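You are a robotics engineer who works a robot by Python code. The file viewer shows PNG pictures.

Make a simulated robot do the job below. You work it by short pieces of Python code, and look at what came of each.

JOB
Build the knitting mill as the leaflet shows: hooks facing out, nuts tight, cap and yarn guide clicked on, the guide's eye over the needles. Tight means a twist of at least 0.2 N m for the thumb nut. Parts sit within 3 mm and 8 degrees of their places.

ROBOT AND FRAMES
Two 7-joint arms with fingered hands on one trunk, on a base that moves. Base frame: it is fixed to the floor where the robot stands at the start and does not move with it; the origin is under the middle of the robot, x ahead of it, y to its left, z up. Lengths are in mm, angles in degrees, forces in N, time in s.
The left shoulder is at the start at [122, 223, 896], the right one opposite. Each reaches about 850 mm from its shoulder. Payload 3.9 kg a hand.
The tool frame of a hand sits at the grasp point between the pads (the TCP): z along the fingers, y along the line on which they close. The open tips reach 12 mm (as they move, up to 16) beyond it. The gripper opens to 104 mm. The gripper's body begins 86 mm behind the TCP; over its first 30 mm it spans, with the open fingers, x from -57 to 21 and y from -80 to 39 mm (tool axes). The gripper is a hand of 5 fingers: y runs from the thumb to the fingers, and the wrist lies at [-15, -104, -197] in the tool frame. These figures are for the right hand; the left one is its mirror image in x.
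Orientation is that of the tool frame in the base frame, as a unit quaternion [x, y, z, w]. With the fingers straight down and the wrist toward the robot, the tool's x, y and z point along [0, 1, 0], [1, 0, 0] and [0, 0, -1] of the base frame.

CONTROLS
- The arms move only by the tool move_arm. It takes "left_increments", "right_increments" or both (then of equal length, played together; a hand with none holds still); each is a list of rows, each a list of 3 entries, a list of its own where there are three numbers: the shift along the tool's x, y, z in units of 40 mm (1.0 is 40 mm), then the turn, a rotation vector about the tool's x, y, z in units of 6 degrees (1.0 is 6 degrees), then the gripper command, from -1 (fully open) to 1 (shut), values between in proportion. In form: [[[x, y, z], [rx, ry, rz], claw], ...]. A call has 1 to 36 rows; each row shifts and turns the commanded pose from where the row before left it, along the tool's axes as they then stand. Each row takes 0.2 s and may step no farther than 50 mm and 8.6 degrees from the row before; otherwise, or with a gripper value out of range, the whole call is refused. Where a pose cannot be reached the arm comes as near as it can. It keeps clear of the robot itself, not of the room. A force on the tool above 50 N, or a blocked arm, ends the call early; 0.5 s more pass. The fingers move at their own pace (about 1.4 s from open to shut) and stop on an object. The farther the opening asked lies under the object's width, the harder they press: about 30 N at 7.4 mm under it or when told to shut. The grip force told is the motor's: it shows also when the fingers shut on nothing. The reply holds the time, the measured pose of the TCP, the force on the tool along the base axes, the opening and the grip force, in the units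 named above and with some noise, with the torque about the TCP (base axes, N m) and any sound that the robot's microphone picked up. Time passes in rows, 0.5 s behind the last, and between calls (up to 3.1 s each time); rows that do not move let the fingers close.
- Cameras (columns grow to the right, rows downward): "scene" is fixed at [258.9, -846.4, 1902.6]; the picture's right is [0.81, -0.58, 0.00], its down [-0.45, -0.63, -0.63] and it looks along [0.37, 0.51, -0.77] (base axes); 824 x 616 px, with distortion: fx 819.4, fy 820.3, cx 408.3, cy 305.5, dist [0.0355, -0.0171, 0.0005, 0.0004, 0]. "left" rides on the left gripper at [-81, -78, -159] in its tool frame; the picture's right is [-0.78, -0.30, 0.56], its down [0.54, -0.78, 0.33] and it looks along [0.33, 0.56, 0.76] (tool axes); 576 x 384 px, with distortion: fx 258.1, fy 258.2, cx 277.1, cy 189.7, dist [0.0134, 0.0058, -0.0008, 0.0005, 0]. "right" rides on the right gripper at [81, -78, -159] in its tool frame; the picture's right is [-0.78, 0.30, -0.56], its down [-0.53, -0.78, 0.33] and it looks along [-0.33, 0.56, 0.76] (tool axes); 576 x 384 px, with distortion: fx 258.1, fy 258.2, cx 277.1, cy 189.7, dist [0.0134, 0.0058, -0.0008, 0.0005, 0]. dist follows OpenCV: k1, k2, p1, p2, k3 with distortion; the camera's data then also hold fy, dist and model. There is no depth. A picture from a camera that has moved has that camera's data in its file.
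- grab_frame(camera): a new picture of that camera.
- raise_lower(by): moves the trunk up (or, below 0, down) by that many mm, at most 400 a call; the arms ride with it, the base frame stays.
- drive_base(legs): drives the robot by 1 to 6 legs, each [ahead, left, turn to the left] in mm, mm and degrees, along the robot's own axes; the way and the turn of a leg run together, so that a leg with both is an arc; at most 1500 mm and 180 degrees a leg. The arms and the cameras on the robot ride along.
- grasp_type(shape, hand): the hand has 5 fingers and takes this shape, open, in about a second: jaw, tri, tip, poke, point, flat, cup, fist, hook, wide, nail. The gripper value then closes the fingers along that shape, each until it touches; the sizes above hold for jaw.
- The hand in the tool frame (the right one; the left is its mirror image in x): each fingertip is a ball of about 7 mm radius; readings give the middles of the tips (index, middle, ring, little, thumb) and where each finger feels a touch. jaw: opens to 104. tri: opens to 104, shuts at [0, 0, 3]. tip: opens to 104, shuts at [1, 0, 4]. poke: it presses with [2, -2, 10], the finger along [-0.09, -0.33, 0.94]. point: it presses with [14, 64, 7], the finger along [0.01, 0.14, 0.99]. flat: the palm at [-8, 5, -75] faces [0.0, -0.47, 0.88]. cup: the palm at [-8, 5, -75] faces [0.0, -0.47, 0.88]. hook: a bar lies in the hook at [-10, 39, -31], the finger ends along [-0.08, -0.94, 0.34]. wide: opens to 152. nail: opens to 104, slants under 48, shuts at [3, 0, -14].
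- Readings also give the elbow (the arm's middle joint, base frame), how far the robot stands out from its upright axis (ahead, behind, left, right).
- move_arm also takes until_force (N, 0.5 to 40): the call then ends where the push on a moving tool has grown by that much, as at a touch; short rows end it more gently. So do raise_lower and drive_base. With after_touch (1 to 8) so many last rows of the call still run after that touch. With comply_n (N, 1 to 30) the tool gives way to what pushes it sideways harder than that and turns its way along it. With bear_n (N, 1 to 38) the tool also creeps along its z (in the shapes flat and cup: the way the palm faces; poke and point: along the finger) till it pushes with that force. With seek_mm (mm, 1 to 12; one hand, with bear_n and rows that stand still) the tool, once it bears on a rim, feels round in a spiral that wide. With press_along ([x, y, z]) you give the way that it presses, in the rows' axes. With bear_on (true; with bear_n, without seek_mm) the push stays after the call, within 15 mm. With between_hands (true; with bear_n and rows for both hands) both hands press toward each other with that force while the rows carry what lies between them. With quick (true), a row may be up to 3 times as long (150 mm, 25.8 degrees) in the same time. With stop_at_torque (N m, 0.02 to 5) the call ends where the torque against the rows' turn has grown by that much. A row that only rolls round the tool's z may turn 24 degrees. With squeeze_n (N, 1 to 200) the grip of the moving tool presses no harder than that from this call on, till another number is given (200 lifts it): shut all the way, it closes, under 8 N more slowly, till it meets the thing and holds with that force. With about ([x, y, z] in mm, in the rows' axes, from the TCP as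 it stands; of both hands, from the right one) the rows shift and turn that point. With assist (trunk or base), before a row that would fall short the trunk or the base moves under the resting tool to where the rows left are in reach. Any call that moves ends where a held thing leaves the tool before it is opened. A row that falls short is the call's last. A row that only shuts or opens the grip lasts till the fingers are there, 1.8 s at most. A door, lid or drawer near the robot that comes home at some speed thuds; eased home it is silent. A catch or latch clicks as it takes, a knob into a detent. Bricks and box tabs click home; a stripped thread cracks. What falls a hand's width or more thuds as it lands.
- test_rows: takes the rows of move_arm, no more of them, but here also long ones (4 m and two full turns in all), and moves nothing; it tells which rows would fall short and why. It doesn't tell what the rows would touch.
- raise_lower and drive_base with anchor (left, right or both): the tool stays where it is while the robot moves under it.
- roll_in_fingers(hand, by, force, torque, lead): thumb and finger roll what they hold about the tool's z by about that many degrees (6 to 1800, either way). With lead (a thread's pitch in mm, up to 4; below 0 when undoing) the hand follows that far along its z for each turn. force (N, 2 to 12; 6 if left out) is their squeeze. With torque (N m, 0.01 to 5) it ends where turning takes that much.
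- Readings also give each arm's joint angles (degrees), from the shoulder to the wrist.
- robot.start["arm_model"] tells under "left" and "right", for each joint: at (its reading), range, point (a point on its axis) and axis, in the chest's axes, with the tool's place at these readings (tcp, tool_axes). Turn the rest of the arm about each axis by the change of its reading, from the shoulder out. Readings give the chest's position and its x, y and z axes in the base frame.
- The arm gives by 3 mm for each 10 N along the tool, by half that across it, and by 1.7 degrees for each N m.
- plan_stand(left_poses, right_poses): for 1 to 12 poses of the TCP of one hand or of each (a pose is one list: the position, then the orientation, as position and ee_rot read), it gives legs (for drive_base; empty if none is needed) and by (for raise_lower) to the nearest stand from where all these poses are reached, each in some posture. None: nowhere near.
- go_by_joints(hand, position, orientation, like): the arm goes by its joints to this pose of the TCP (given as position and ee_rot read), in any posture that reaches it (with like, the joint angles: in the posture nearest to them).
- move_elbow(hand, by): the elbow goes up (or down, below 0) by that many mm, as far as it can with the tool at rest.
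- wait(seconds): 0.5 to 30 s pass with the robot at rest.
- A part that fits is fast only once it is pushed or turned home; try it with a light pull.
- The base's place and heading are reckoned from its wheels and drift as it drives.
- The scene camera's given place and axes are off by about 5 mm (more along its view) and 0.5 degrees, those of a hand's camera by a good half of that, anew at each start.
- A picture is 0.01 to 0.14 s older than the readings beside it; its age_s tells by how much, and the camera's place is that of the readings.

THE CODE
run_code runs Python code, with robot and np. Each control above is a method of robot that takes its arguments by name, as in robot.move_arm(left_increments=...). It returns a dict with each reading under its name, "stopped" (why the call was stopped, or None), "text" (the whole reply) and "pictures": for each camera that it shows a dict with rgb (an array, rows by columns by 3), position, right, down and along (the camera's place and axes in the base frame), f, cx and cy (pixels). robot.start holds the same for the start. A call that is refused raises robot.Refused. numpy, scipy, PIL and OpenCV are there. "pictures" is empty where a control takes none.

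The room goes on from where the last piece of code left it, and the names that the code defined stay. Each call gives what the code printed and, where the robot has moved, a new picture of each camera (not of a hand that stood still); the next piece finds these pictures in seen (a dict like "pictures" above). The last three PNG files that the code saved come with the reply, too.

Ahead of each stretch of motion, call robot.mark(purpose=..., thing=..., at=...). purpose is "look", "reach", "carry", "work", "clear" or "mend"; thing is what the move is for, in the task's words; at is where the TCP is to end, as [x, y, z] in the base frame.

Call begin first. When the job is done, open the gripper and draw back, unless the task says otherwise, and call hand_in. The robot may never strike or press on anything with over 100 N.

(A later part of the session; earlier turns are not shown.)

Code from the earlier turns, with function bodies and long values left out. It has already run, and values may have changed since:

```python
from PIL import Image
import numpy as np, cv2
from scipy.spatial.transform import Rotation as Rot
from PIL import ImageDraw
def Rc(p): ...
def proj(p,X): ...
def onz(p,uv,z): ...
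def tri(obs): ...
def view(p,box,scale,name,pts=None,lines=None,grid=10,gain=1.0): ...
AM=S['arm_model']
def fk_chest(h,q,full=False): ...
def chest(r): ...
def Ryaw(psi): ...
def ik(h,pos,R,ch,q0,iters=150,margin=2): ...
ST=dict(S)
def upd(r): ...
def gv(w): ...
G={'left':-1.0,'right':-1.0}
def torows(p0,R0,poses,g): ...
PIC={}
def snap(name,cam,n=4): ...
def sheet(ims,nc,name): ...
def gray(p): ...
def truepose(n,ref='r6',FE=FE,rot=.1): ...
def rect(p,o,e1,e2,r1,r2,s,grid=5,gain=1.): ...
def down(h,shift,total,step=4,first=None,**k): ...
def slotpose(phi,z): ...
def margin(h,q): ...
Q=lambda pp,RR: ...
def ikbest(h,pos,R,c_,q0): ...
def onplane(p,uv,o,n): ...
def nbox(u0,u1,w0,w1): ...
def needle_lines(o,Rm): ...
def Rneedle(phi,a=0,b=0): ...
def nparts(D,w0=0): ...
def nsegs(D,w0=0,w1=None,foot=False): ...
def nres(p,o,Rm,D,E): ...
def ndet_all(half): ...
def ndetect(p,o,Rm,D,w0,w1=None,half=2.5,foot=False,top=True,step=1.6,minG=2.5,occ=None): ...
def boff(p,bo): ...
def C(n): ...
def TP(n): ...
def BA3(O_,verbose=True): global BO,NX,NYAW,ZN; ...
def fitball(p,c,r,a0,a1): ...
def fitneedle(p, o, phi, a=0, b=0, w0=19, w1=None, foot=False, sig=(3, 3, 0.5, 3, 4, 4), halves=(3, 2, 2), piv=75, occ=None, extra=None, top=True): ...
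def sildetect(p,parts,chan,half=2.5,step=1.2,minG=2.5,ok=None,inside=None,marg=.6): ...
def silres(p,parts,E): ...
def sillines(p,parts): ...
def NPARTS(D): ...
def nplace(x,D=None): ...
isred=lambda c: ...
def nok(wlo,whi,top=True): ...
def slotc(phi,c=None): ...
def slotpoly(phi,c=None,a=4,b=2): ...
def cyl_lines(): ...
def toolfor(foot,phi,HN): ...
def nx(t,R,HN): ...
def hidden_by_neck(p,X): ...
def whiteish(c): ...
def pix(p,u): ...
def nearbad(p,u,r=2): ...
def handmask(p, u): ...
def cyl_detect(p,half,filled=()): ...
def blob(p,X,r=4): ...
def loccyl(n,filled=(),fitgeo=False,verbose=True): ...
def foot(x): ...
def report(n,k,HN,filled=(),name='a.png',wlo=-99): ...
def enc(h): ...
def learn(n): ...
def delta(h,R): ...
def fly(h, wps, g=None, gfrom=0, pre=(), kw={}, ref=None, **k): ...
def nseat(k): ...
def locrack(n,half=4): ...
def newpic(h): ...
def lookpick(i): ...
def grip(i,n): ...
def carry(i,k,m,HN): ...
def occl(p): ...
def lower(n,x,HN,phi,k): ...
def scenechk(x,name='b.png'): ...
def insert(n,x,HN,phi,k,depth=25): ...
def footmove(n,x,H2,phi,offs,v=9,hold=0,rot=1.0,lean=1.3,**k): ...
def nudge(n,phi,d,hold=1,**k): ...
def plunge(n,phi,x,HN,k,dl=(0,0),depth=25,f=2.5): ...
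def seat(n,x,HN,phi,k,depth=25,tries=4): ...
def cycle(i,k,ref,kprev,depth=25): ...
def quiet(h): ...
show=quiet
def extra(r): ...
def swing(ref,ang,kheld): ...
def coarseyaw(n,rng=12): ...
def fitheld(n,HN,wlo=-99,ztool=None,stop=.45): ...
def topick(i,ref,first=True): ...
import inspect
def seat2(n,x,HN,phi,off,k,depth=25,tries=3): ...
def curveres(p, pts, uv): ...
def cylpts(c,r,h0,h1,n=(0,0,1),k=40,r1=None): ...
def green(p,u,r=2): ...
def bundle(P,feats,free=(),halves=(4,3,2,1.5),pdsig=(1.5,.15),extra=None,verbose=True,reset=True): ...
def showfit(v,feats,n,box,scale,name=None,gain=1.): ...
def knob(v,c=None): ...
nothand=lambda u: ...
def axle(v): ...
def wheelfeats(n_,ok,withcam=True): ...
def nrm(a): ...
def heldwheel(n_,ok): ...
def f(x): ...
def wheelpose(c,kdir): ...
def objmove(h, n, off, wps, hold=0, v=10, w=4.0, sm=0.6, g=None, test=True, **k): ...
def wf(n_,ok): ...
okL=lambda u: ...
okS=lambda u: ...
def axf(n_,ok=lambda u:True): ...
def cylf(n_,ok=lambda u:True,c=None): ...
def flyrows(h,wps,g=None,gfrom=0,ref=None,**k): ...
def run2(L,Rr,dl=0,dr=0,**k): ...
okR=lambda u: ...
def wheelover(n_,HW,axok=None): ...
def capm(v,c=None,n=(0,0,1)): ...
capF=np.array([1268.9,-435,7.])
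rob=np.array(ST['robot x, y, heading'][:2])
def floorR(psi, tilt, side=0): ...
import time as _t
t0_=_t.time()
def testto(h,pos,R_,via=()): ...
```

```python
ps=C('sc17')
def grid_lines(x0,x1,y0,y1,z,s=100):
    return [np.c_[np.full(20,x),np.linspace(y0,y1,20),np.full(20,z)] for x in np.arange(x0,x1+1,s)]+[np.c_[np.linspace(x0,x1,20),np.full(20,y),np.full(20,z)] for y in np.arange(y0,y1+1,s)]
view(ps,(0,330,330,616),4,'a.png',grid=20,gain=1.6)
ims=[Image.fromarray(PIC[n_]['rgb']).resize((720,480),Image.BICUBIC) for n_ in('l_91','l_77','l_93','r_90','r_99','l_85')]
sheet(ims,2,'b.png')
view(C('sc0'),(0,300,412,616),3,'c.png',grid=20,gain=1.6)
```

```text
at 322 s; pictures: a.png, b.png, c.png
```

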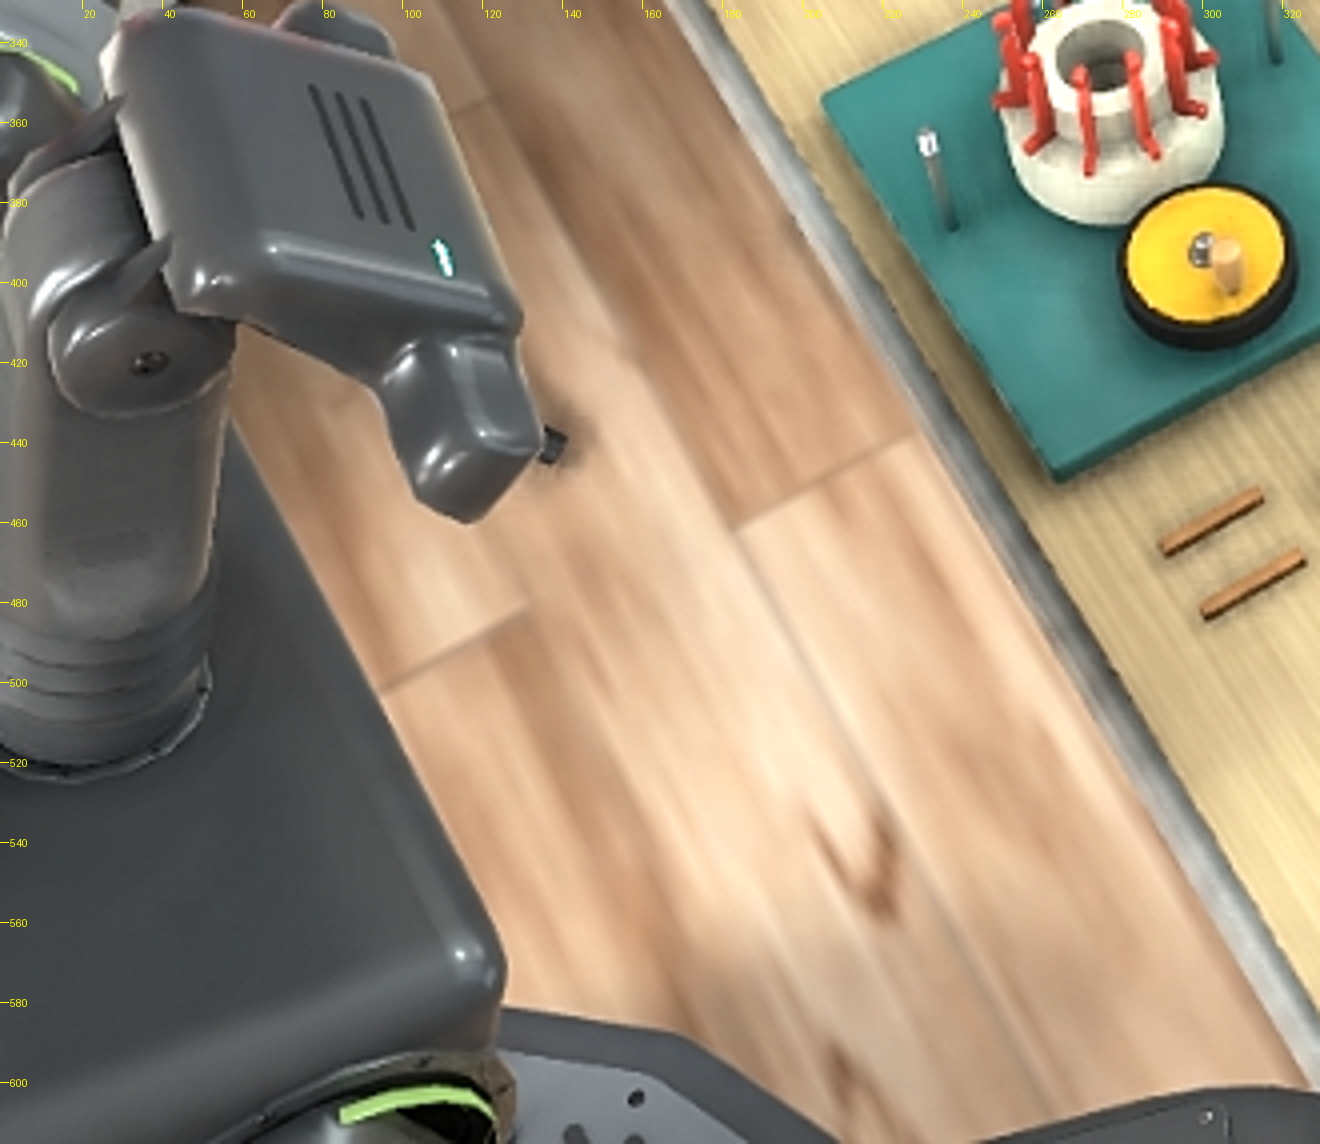

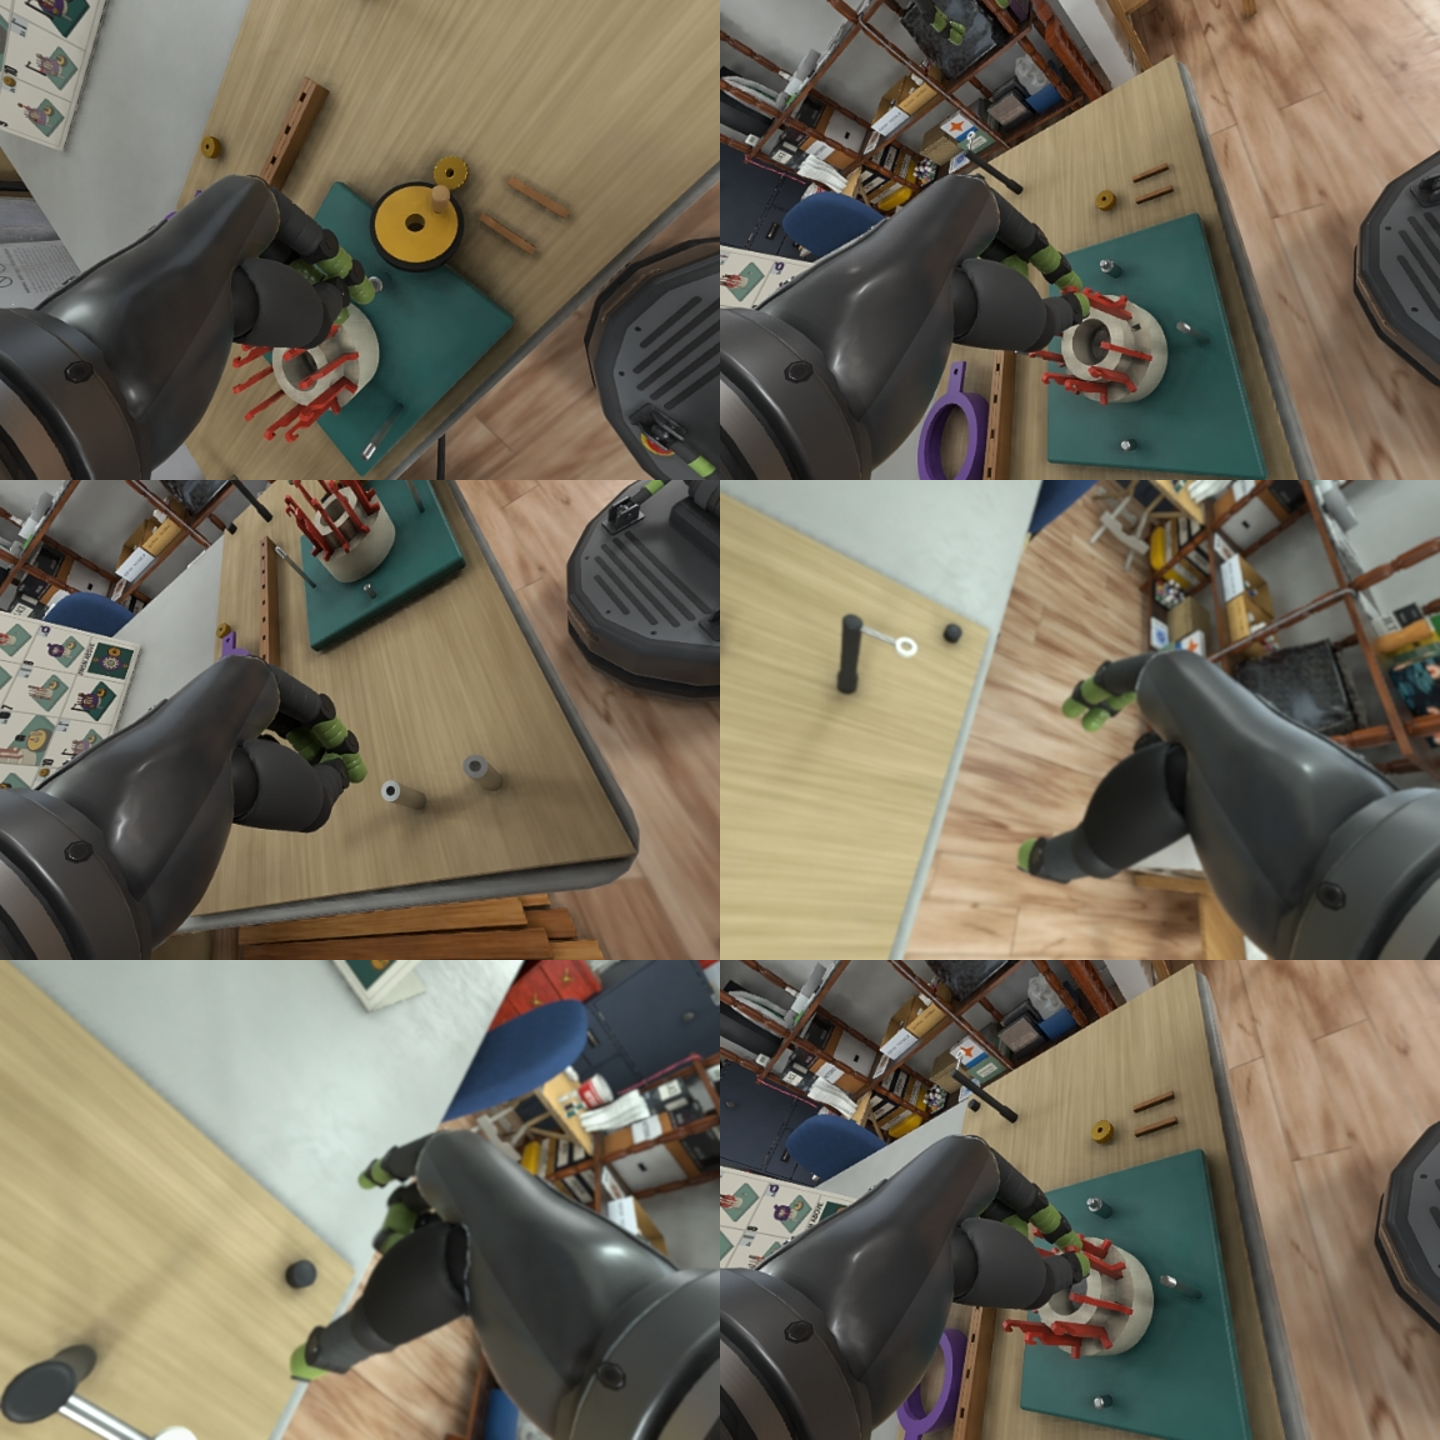

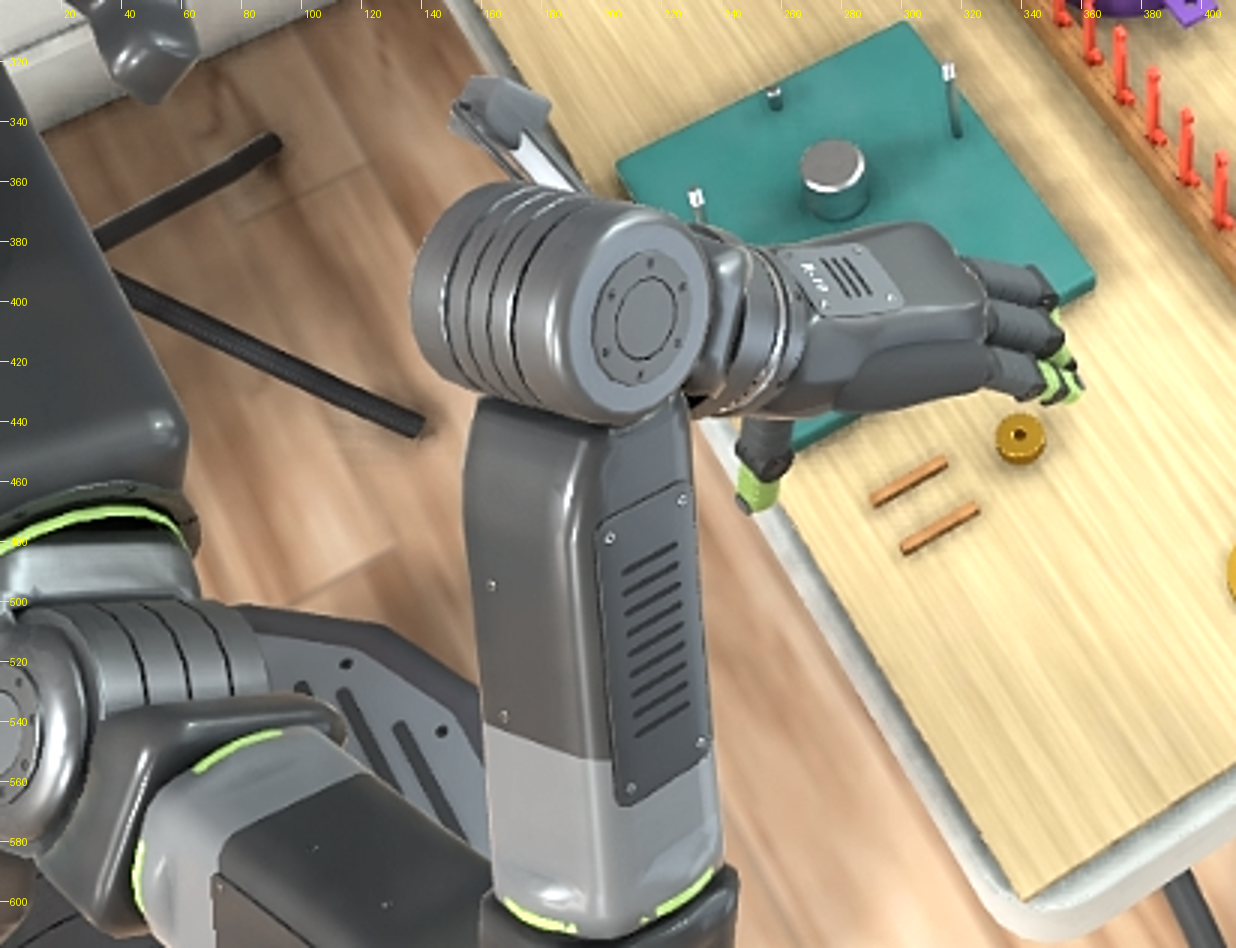

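```python
def ortho(p,x0,x1,y0,y1,z,s,gain=1.2,gs=500):
    # up = +x, left = +y
    xs=np.arange(x1,x0,-s); ys=np.arange(y1,y0,-s); X,Y=np.meshgrid(xs,ys,indexing='ij'); Pn=np.c_[X.ravel(),Y.ravel(),np.full(X.size,z)]
    Yc=(Pn-p['position'])@Rc(p).T; U=proj(p,Pn); bad=(Yc[:,2]<1)|(np.hypot(Yc[:,0],Yc[:,1])>1.6*Yc[:,2]); U[bad]=-10
    im=cv2.remap(p['rgb'],U[:,0].reshape(X.shape).astype(np.float32),U[:,1].reshape(X.shape).astype(np.float32),cv2.INTER_CUBIC)
    im=Image.fromarray(np.clip(im*gain,0,255).astype(np.uint8)); d=ImageDraw.Draw(im)
    for x in np.arange(np.ceil(x0/gs)*gs,x1,gs): d.line([0,(x1-x)/s,im.width,(x1-x)/s],fill='cyan'); d.text((2,(x1-x)/s+1),'x%d'%x,fill='yellow')
    for y in np.arange(np.ceil(y0/gs)*gs,y1,gs): d.line([(y1-y)/s,0,(y1-y)/s,im.height],fill='cyan'); d.text(((y1-y)/s+2,2),'y%d'%y,fill='yellow')
    return im
sheet([ortho(C(n_),-900,2600,-2700,300,0,5.5) for n_ in('r_90','l_77','r_99','r0','sc17','r_98')],3,'a.png')
sheet([ortho(C(n_),-300,500,-650,250,z,2,gain=2,gs=100) for n_ in('l_91','l_93','l_77') for z in(200,)]+[ortho(C(n_),-300,500,-650,250,z,2,gain=2,gs=100) for n_ in('l_91','l_93','l_77') for z in(280,)],3,'b.png')
```

```text
at 322 s; pictures: a.png, b.png
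```

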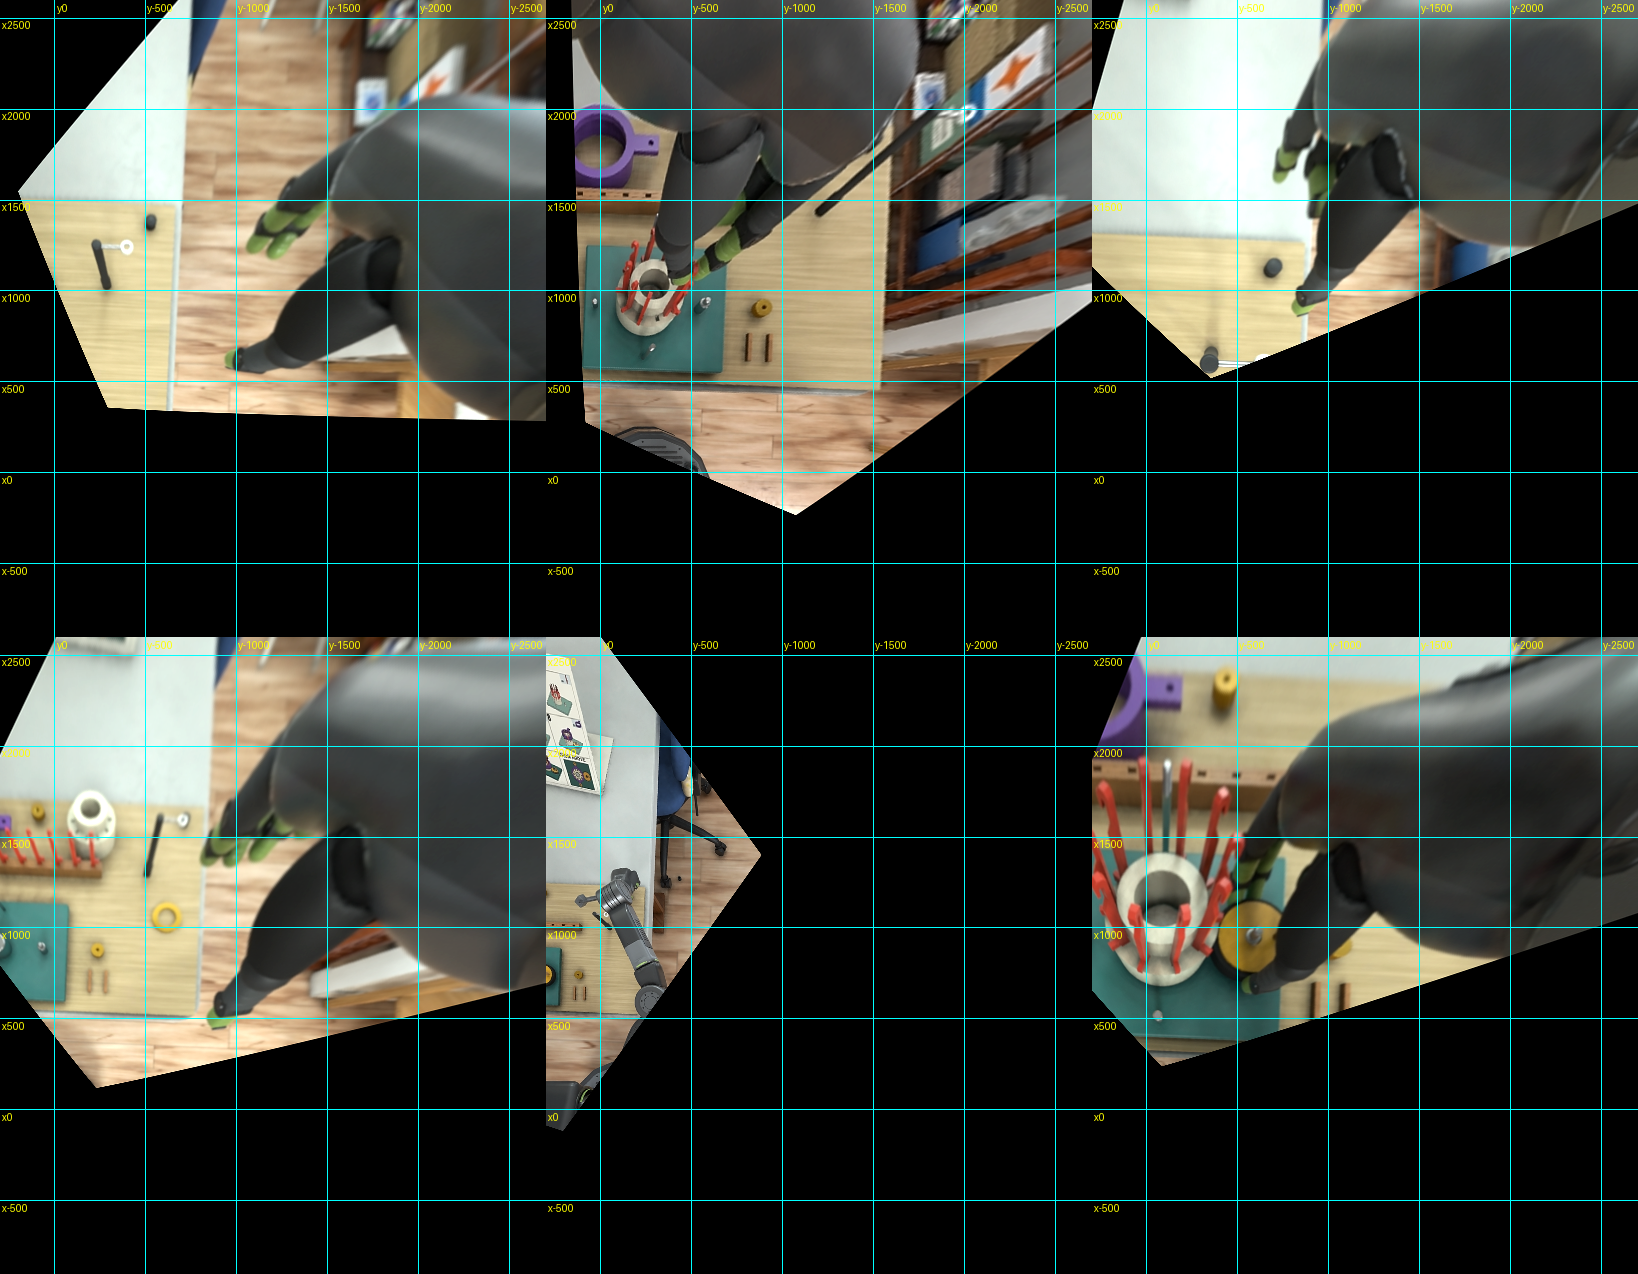

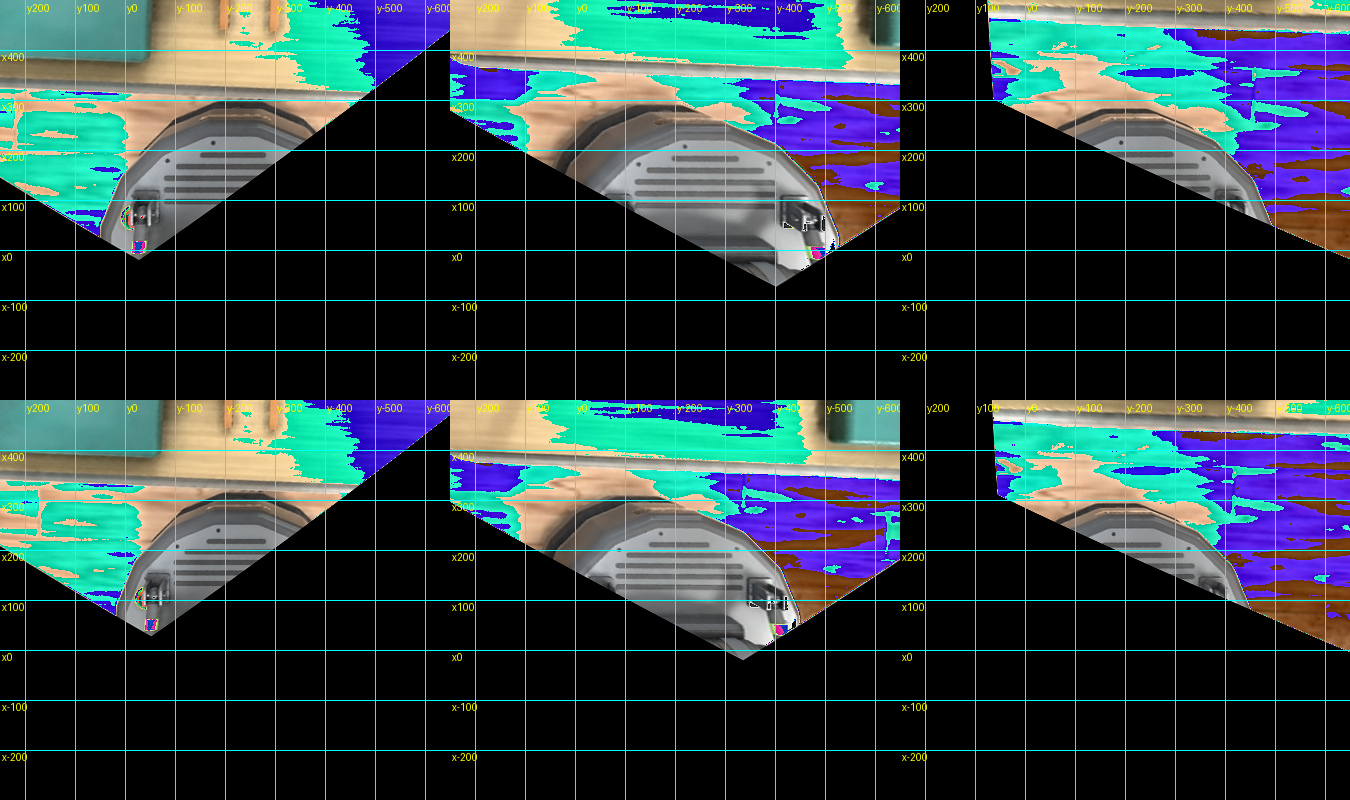

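```python
sheet([ortho(C(n_),380,1500,-700,-380,z,1.3,gain=1.1,gs=50) for n_,z in(('sc17',756),('sc17',725),('sc0',756),('r_90',756),('r0',756),('r_99',756))],6,'a.png')
sheet([ortho(C('sc17'),900,1800,-900,-200,z,1.3,gain=1.2,gs=100) for z in(30,450)],2,'b.png')
```

```text
at 322 s; pictures: a.png, b.png
```

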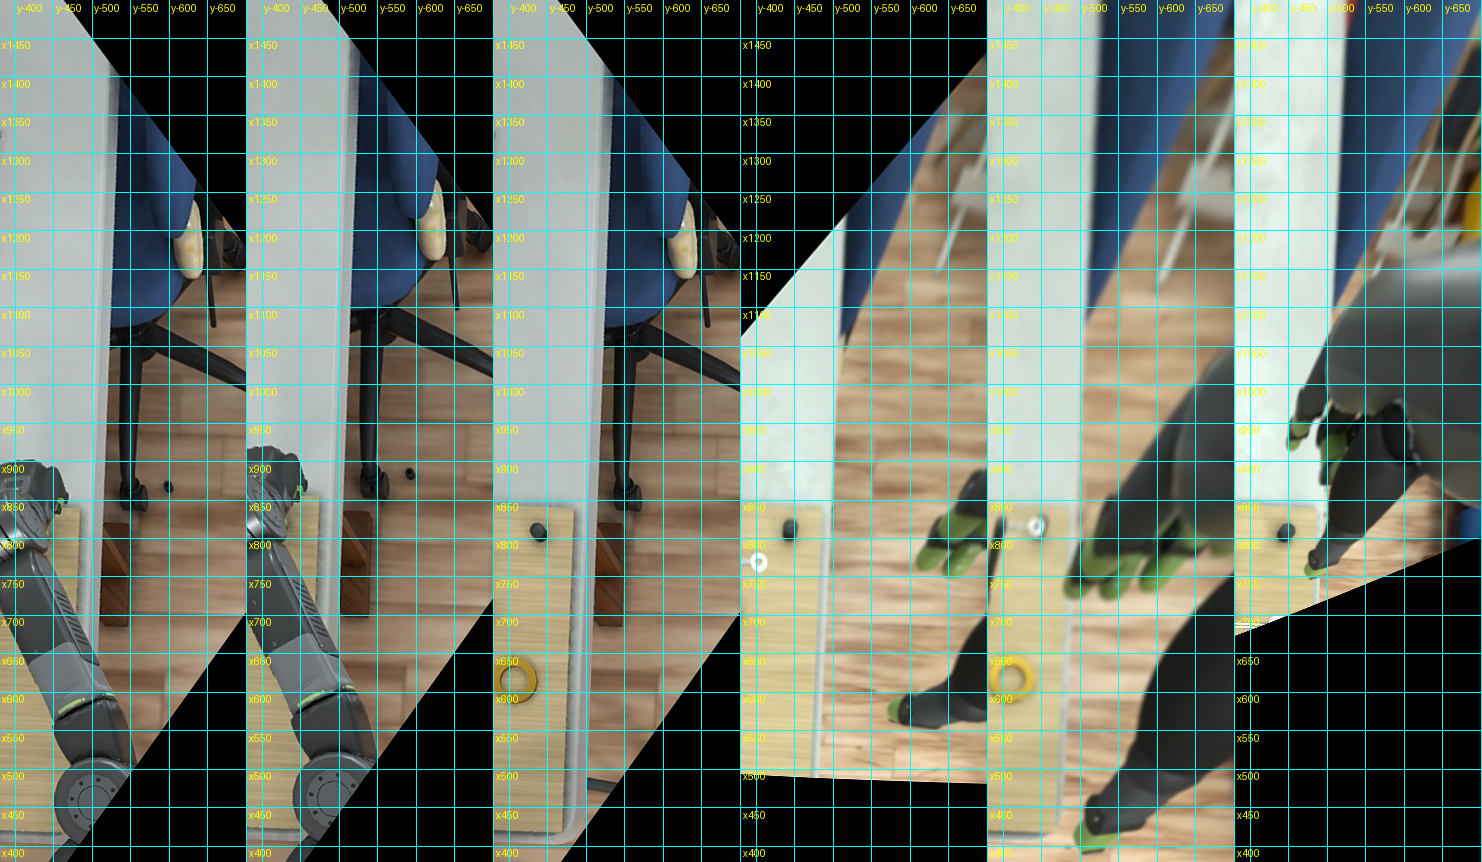

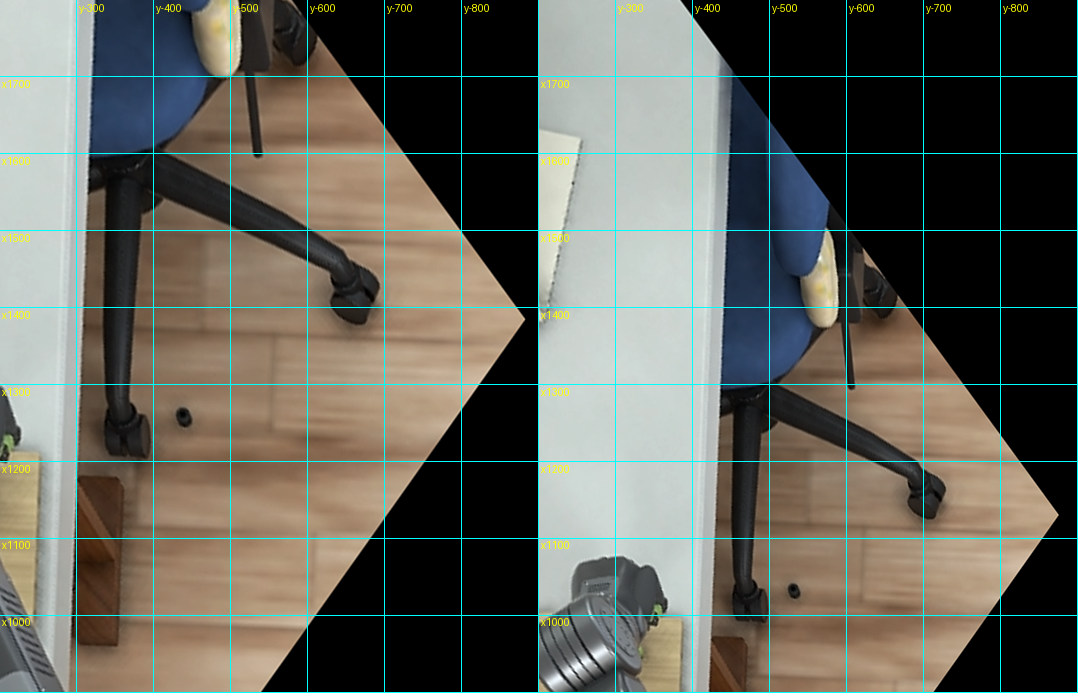

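```python
def lowchest(rx,ry,drop=54):
    a=np.radians(23.19+drop*.09); Rch=Rot.from_euler('y',a).as_matrix(); return np.array([rx+88.5+drop*.43,ry+2,915.2-drop]),Rch
ch=lowchest(0,0); sh=ch[0]+ch[1]@np.array(AM['left']['point'][1]); print('shoulder',sh)
for ya in(70,90):
  for tl in(10,14):
    for z in(15,100,200):
        pos=np.r_[sh[:2]+177*np.array([np.cos(np.radians(70)),np.sin(np.radians(70))]),z]; out=[]
        for q0 in([30,12,0,15,0,10,-90],[30,12,-40,15,60,-10,-150],[30,12,0,15,90,-20,0],[30,12,0,15,-90,20,0],[30,12,0,15,0,-20,90]):
            q,e,el=ik('left',pos,floorR(ya,tl),ch,np.array(q0,float),iters=300,margin=1)
            if e<4e-3: out.append(np.round(q).astype(int).tolist())
        print(ya,tl,z,out)
t0,R0=enc('right')
for pos,ya in(((450,-520,1000),-110),((500,-450,980),-100),((520,-480,980),-80),((560,-450,960),-60)):
    print(pos,ya,testto('right',pos,Ryaw(ya),via=[(t0+[0,0,160],R0)]))
```

```text
shoulder [144.14 226.1  843.36]
70 10 15 [[22, 2, 46, 23, 54, 7, -30], [37, 19, -126, 23, 6, -29, -171], [29, -1, 84, 23, -51, 7, 38], [27, -1, 74, 23, -26, 6, 23], [19, 11, -2, 23, -70, -17, 143]]
70 10 100 [[35, -21, 99, 69, 21, -25, -47], [51, 39, -129, 69, 1, -52, -171], [-1, 2, 19, 69, -25, -28, 77], [-3, 10, 6, 69, -27, -32, 93], [-3, 14, 0, 69, -27, -34, 100]]
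70 10 200 [[1, -22, 48, 98, -4, -39, 23], [65, 51, -139, 98, 0, -64, -171], [-16, 9, 11, 98, -16, -46, 79], [-17, 18, 2, 98, -17, -49, 93]]
70 14 15 [[27, 0, 71, 25, 53, -2, -54], [37, 21, -123, 25, 2, -24, -171], [24, 1, 58, 25, -46, -2, 59], [25, 1, 60, 25, -34, -1, 45], [18, 11, 3, 25, -55, -13, 123]]
70 14 100 [[38, -19, 103, 69, 14, -29, -44], [51, 41, -129, 69, 0, -46, -171], [-2, 7, 13, 69, -16, -31, 76], [51, -13, 129, 69, -163, 34, 107], [-3, 16, -1, 69, -17, -34, 94]]
70 14 200 [[4, -22, 52, 98, 0, -44, 16], [67, 53, -140, 98, -1, -58, -171], [-17, 14, 9, 98, -8, -48, 80], [-17, 21, 3, 98, -9, -49, 89]]
90 10 15 [[29, -2, 74, 23, 63, 10, -49], [40, 17, -135, 23, 35, -27, -171], [24, 1, 46, 23, -83, -16, 126], [35, 20, -106, 23, -163, 30, -2], [21, 10, -1, 23, -48, -24, 138]]
90 10 100 [[54, -15, 132, 69, 20, -22, -60], [47, 41, -116, 69, 13, -51, -171], [2, -1, 21, 69, -28, -38, 92], [55, 37, -132, 69, -163, 49, 19], [-1, 10, 4, 69, -24, -44, 109]]
90 10 200 [[2, -22, 45, 98, -19, -46, 53], [56, 56, -120, 98, 10, -64, -171], [-12, 3, 15, 98, -18, -56, 91], [-14, 12, 6, 98, -16, -59, 102]]
90 14 15 [[35, -1, 105, 25, 63, 0, -80], [40, 20, -129, 25, 28, -23, -171], [22, 3, 38, 25, -55, -15, 106], [36, 22, -107, 25, -163, 25, -2], [20, 11, 0, 25, -36, -21, 125]]
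90 14 100 [[56, -12, 134, 70, 10, -26, -55], [47, 43, -116, 70, 11, -46, -171], [0, 4, 17, 70, -18, -40, 91], [61, 34, -146, 69, -163, 42, 30], [-1, 12, 4, 70, -16, -43, 104]]
90 14 200 [[5, -22, 50, 98, -13, -49, 45], [57, 58, -121, 98, 9, -58, -171], [-13, 8, 13, 98, -10, -57, 91], [-14, 14, 7, 98, -9, -58, 99]]
(450, -520, 1000) -110 right hand would fall short: row 1, 2 (row 1: joint 7 at its end (1 is at the shoulder); short by 20.0 mm and 0.0 degrees; the last pose is in reach with the trunk moved by 100.0 mm; with assist the robot looks for a place from which the rows are in reach)
(500, -450, 980) -100 right hand would fall short: row 1, 2 (row 1: joint 7 at its end (1 is at the shoulder); short by 20.0 mm and 0.0 degrees; the last pose is in reach with the trunk moved by 50.0 mm; with assist the robot looks for a place from which the rows are in reach)
(520, -480, 980) -80 right hand would fall short: row 1, 2 (row 1: joint 7 at its end (1 is at the shoulder); short by 20.0 mm and 0.0 degrees; the last pose is in reach with the trunk moved by 50.0 mm; with assist the robot looks for a place from which the rows are in reach)
(560, -450, 960) -60 right hand would fall short: row 1 (row 1: joint 7 at its end (1 is at the shoulder); short by 20.0 mm and 0.0 degrees; another posture of the arm reaches the last pose; with assist the robot looks for a place from which the rows are in reach)
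at 326 s; pictures: scene
```

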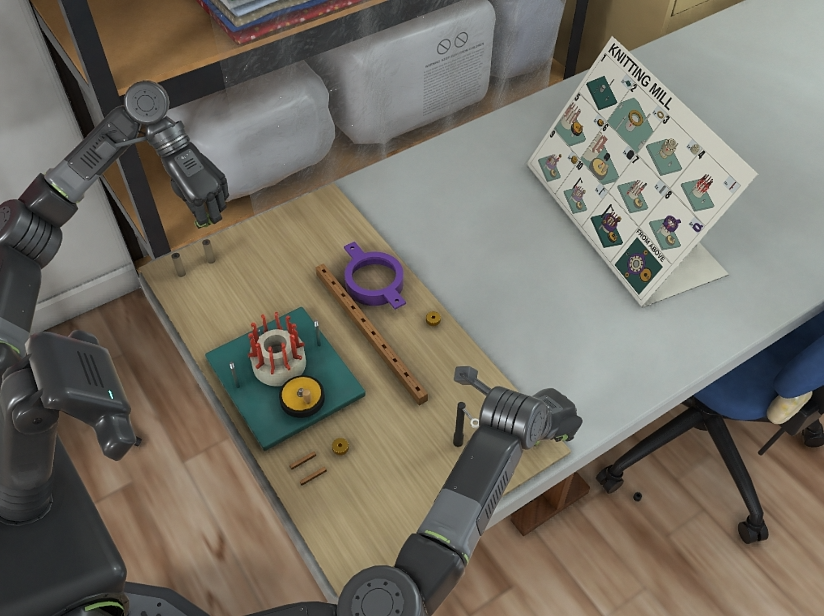

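```python
tR,RR=enc('right'); tL,RL=enc('left')
Rr=flyrows('right',[(tR+[0,0,20],RR,14),(tR+[-2,-4,75],Ryaw(3)),([775,-480,930],Ryaw(-15)),([620,-560,940],Ryaw(-82))],g=gv(30),gfrom=2,v=38,w=7)
L=flyrows('left',[(tL+[0,0,50],RL),([520,110,950],Ryaw(-30)),([480,60,950],Ryaw(0))],v=30)
print(robot.test_rows(left_increments=L)['text'].split('\n')[0]); print(robot.test_rows(right_increments=Rr)['text'].split('\n')[0])
```

```text
every row is in reach
every row is in reach
at 328 s; pictures: scene
```

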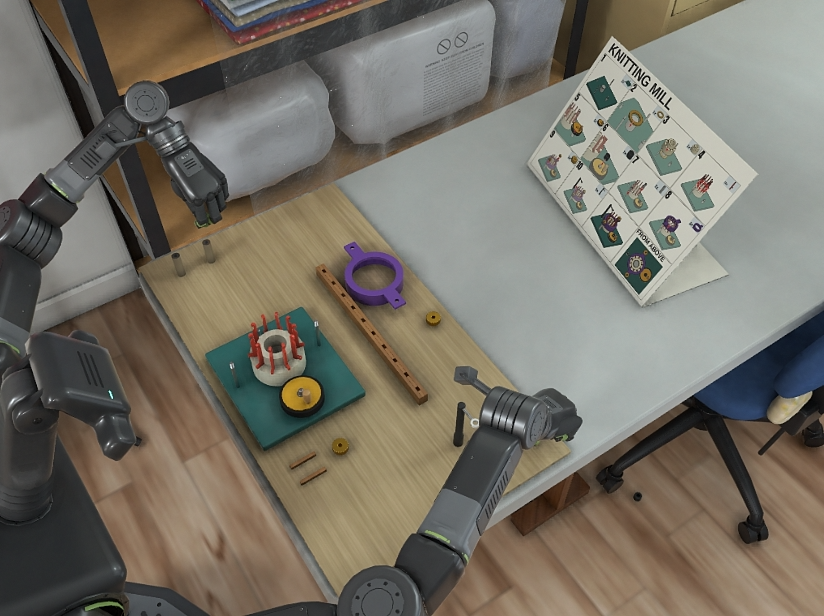

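```python
L=[[r_[0],r_[1],-1.0] for r_ in L]
robot.mark(purpose='mend',thing='cap',at=[620,-560,940])
run2(L,Rr); print(ST['left_fingertips'],ST['stands out'])
nl=newpic('left'); nr=newpic('right')
ortho(C(nr),-1000,1600,-2000,0,0,2.5,gs=200).save('a.png')
```

```text
left [478.23  61.19 946.35] yaw -0.2 F [0.7, -0.3, 0.5] w 98.1 grip 0.0 q [ 135   65  -64  119   90 -104   52] 
right [ 619.28 -557.08  939.69] yaw -81.8 F [-1.2, 0.4, -0.4] w 30.4 grip 0.0 q [ 152   36 -112   75  -96  115  -74] 
[[-8.5, 58.4, 3.0], [8.7, 58.8, 4.3], [24.7, -6.9, -54.6], [35.7, -8.0, -62.3], [-0.7, -58.5, 1.7]] [650.0, 456.0, 587.0, 476.0]
at 333 s; pictures: scene, right, left, a.png
```

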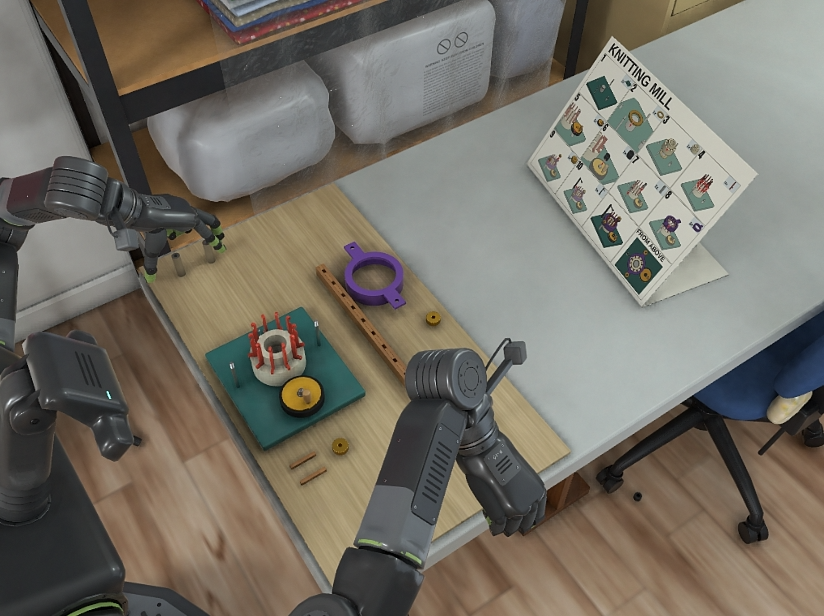

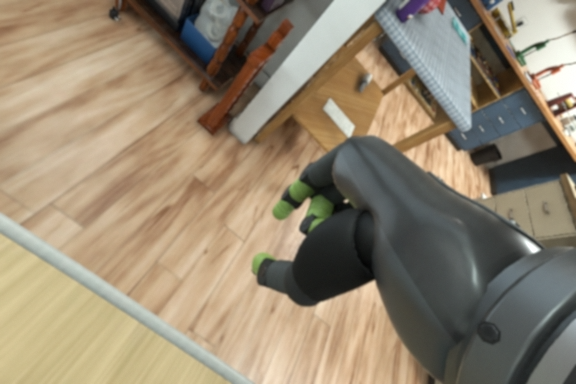

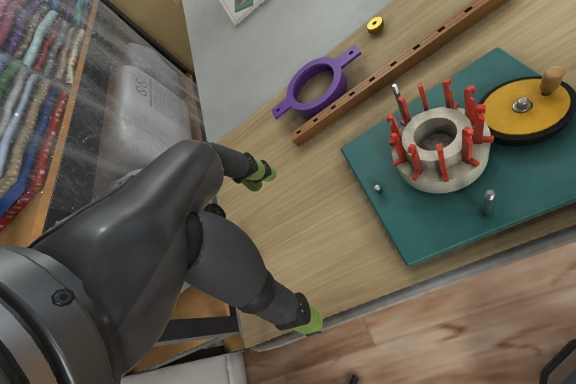

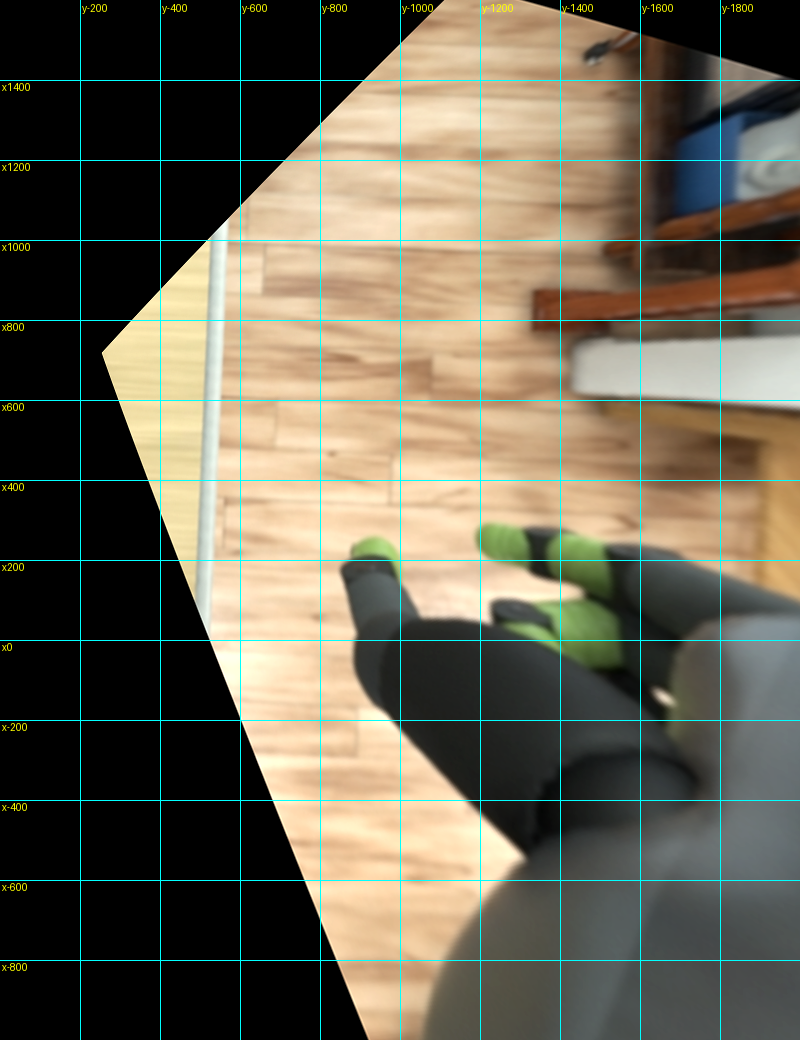

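```python
robot.mark(purpose='mend',thing='cap',at=[1269,-435,15])
r=upd(robot.drive_base(legs=[[0,-640,0]])); show('left'); show('right'); extra(r); print(ST['robot x, y, heading'],ST['stands out'],ST['left_elbow'],ST['right_elbow'],r['stopped'])
nl=newpic('left'); nr=newpic('right')
ortho(C(nr),-1000,1800,-2200,-200,0,2.5,gs=200).save('a.png')
```

```text
left [ 482.61 -558.65  946.6 ] yaw 0.7 F [-0.7, 0.8, -0.3] w 98.1 grip 0.0 q [ 135   65  -64  119   90 -104   53] 
right [  627.71 -1176.18   940.66] yaw -81.3 F [0.7, 0.0, 0.2] w 30.4 grip 0.0 q [ 152   36 -112   75  -97  115  -74] 
[5.5, -839.9, 0.6] [650.0, 456.0, 586.0, 477.0] [262.3, -324.2, 970.9] [345.5, -1236.6, 1072.9] None
at 337 s; pictures: scene, right, left, a.png
```

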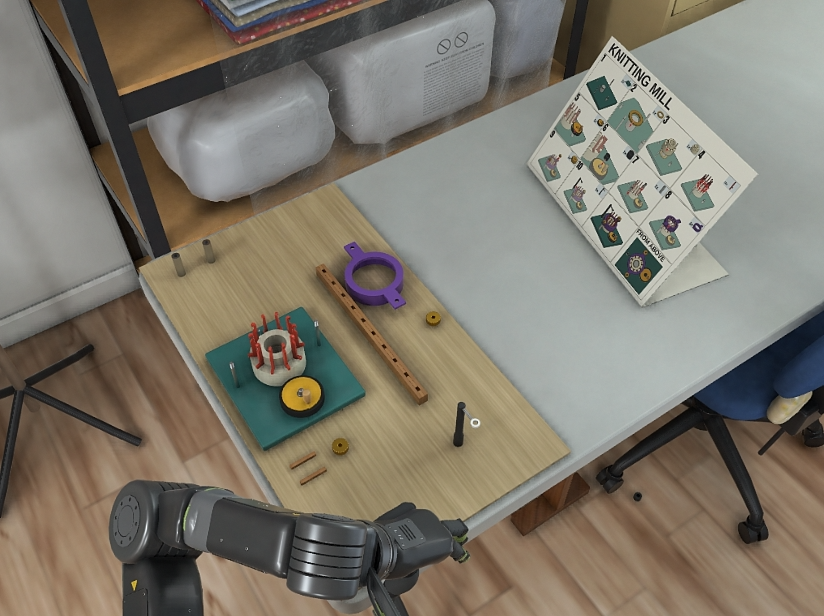

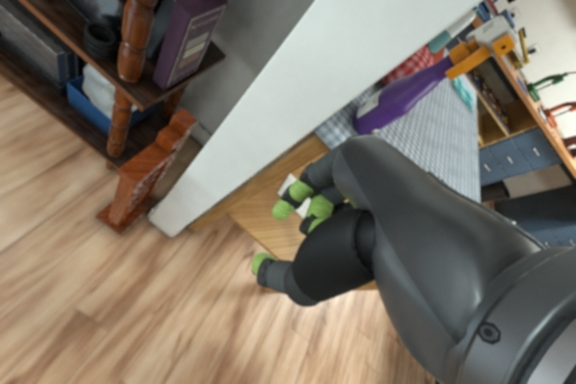

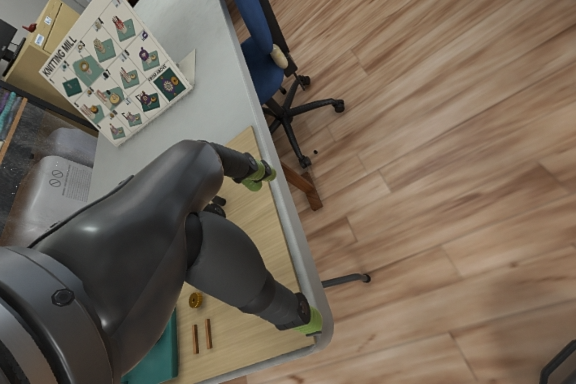

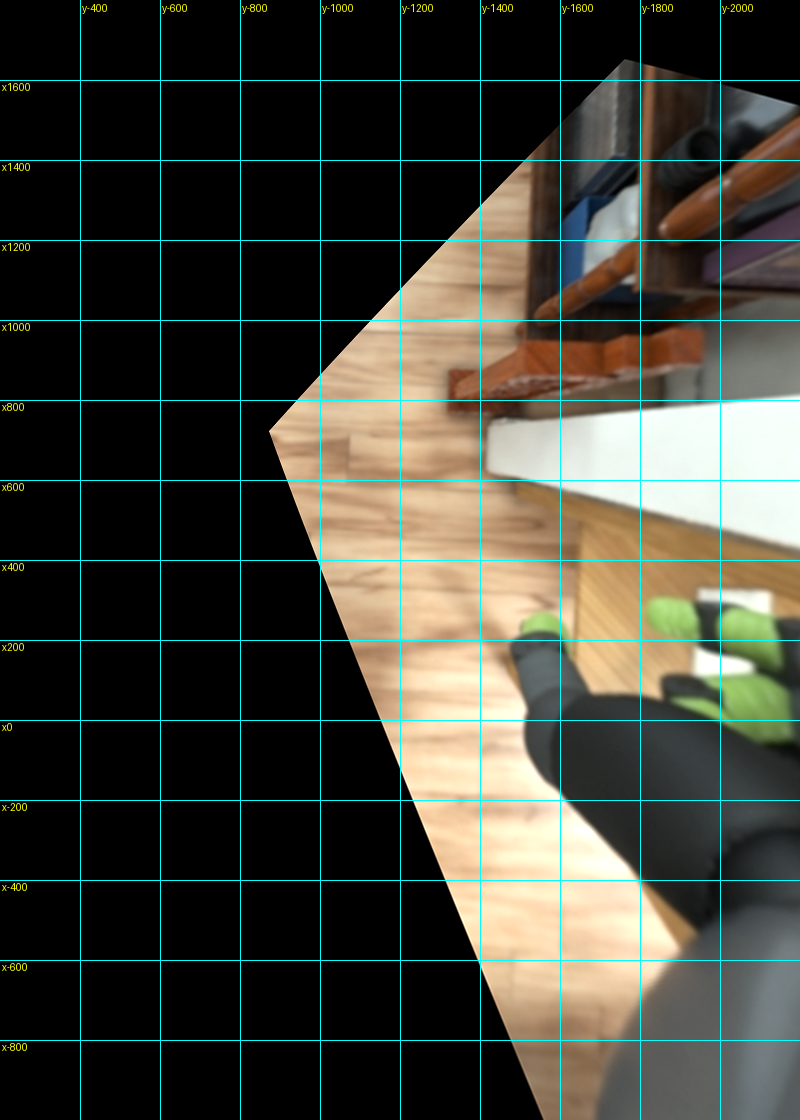

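```python
snap('sc18','scene',8); p=C(nl); ps=C('sc18'); nl1=nl
sheet([view(p,(225,0,385,220),4.5,None,gain=1.4),view(ps,(560,300,824,560),3.6,None,grid=20,gain=1.3)],2,'a.png')
ortho(p,300,1900,-1000,-200,0,1.6,gs=100).save('b.png')
print('leg foot',onz(p,np.array([366,278.]),10),'cap',onz(p,np.array([316,152.]),7),tri([(p,np.array([316,152.])),(ps,np.array([637.3,496.8]))]))
```

```text
leg foot [ 606.71 -378.23   10.  ] cap [1280.02 -433.42    7.  ] (array([1249.55, -442.5 ,   44.25]), array([ 0.36, -0.13, -0.09, -0.15]))
at 337 s; pictures: a.png, b.png
```

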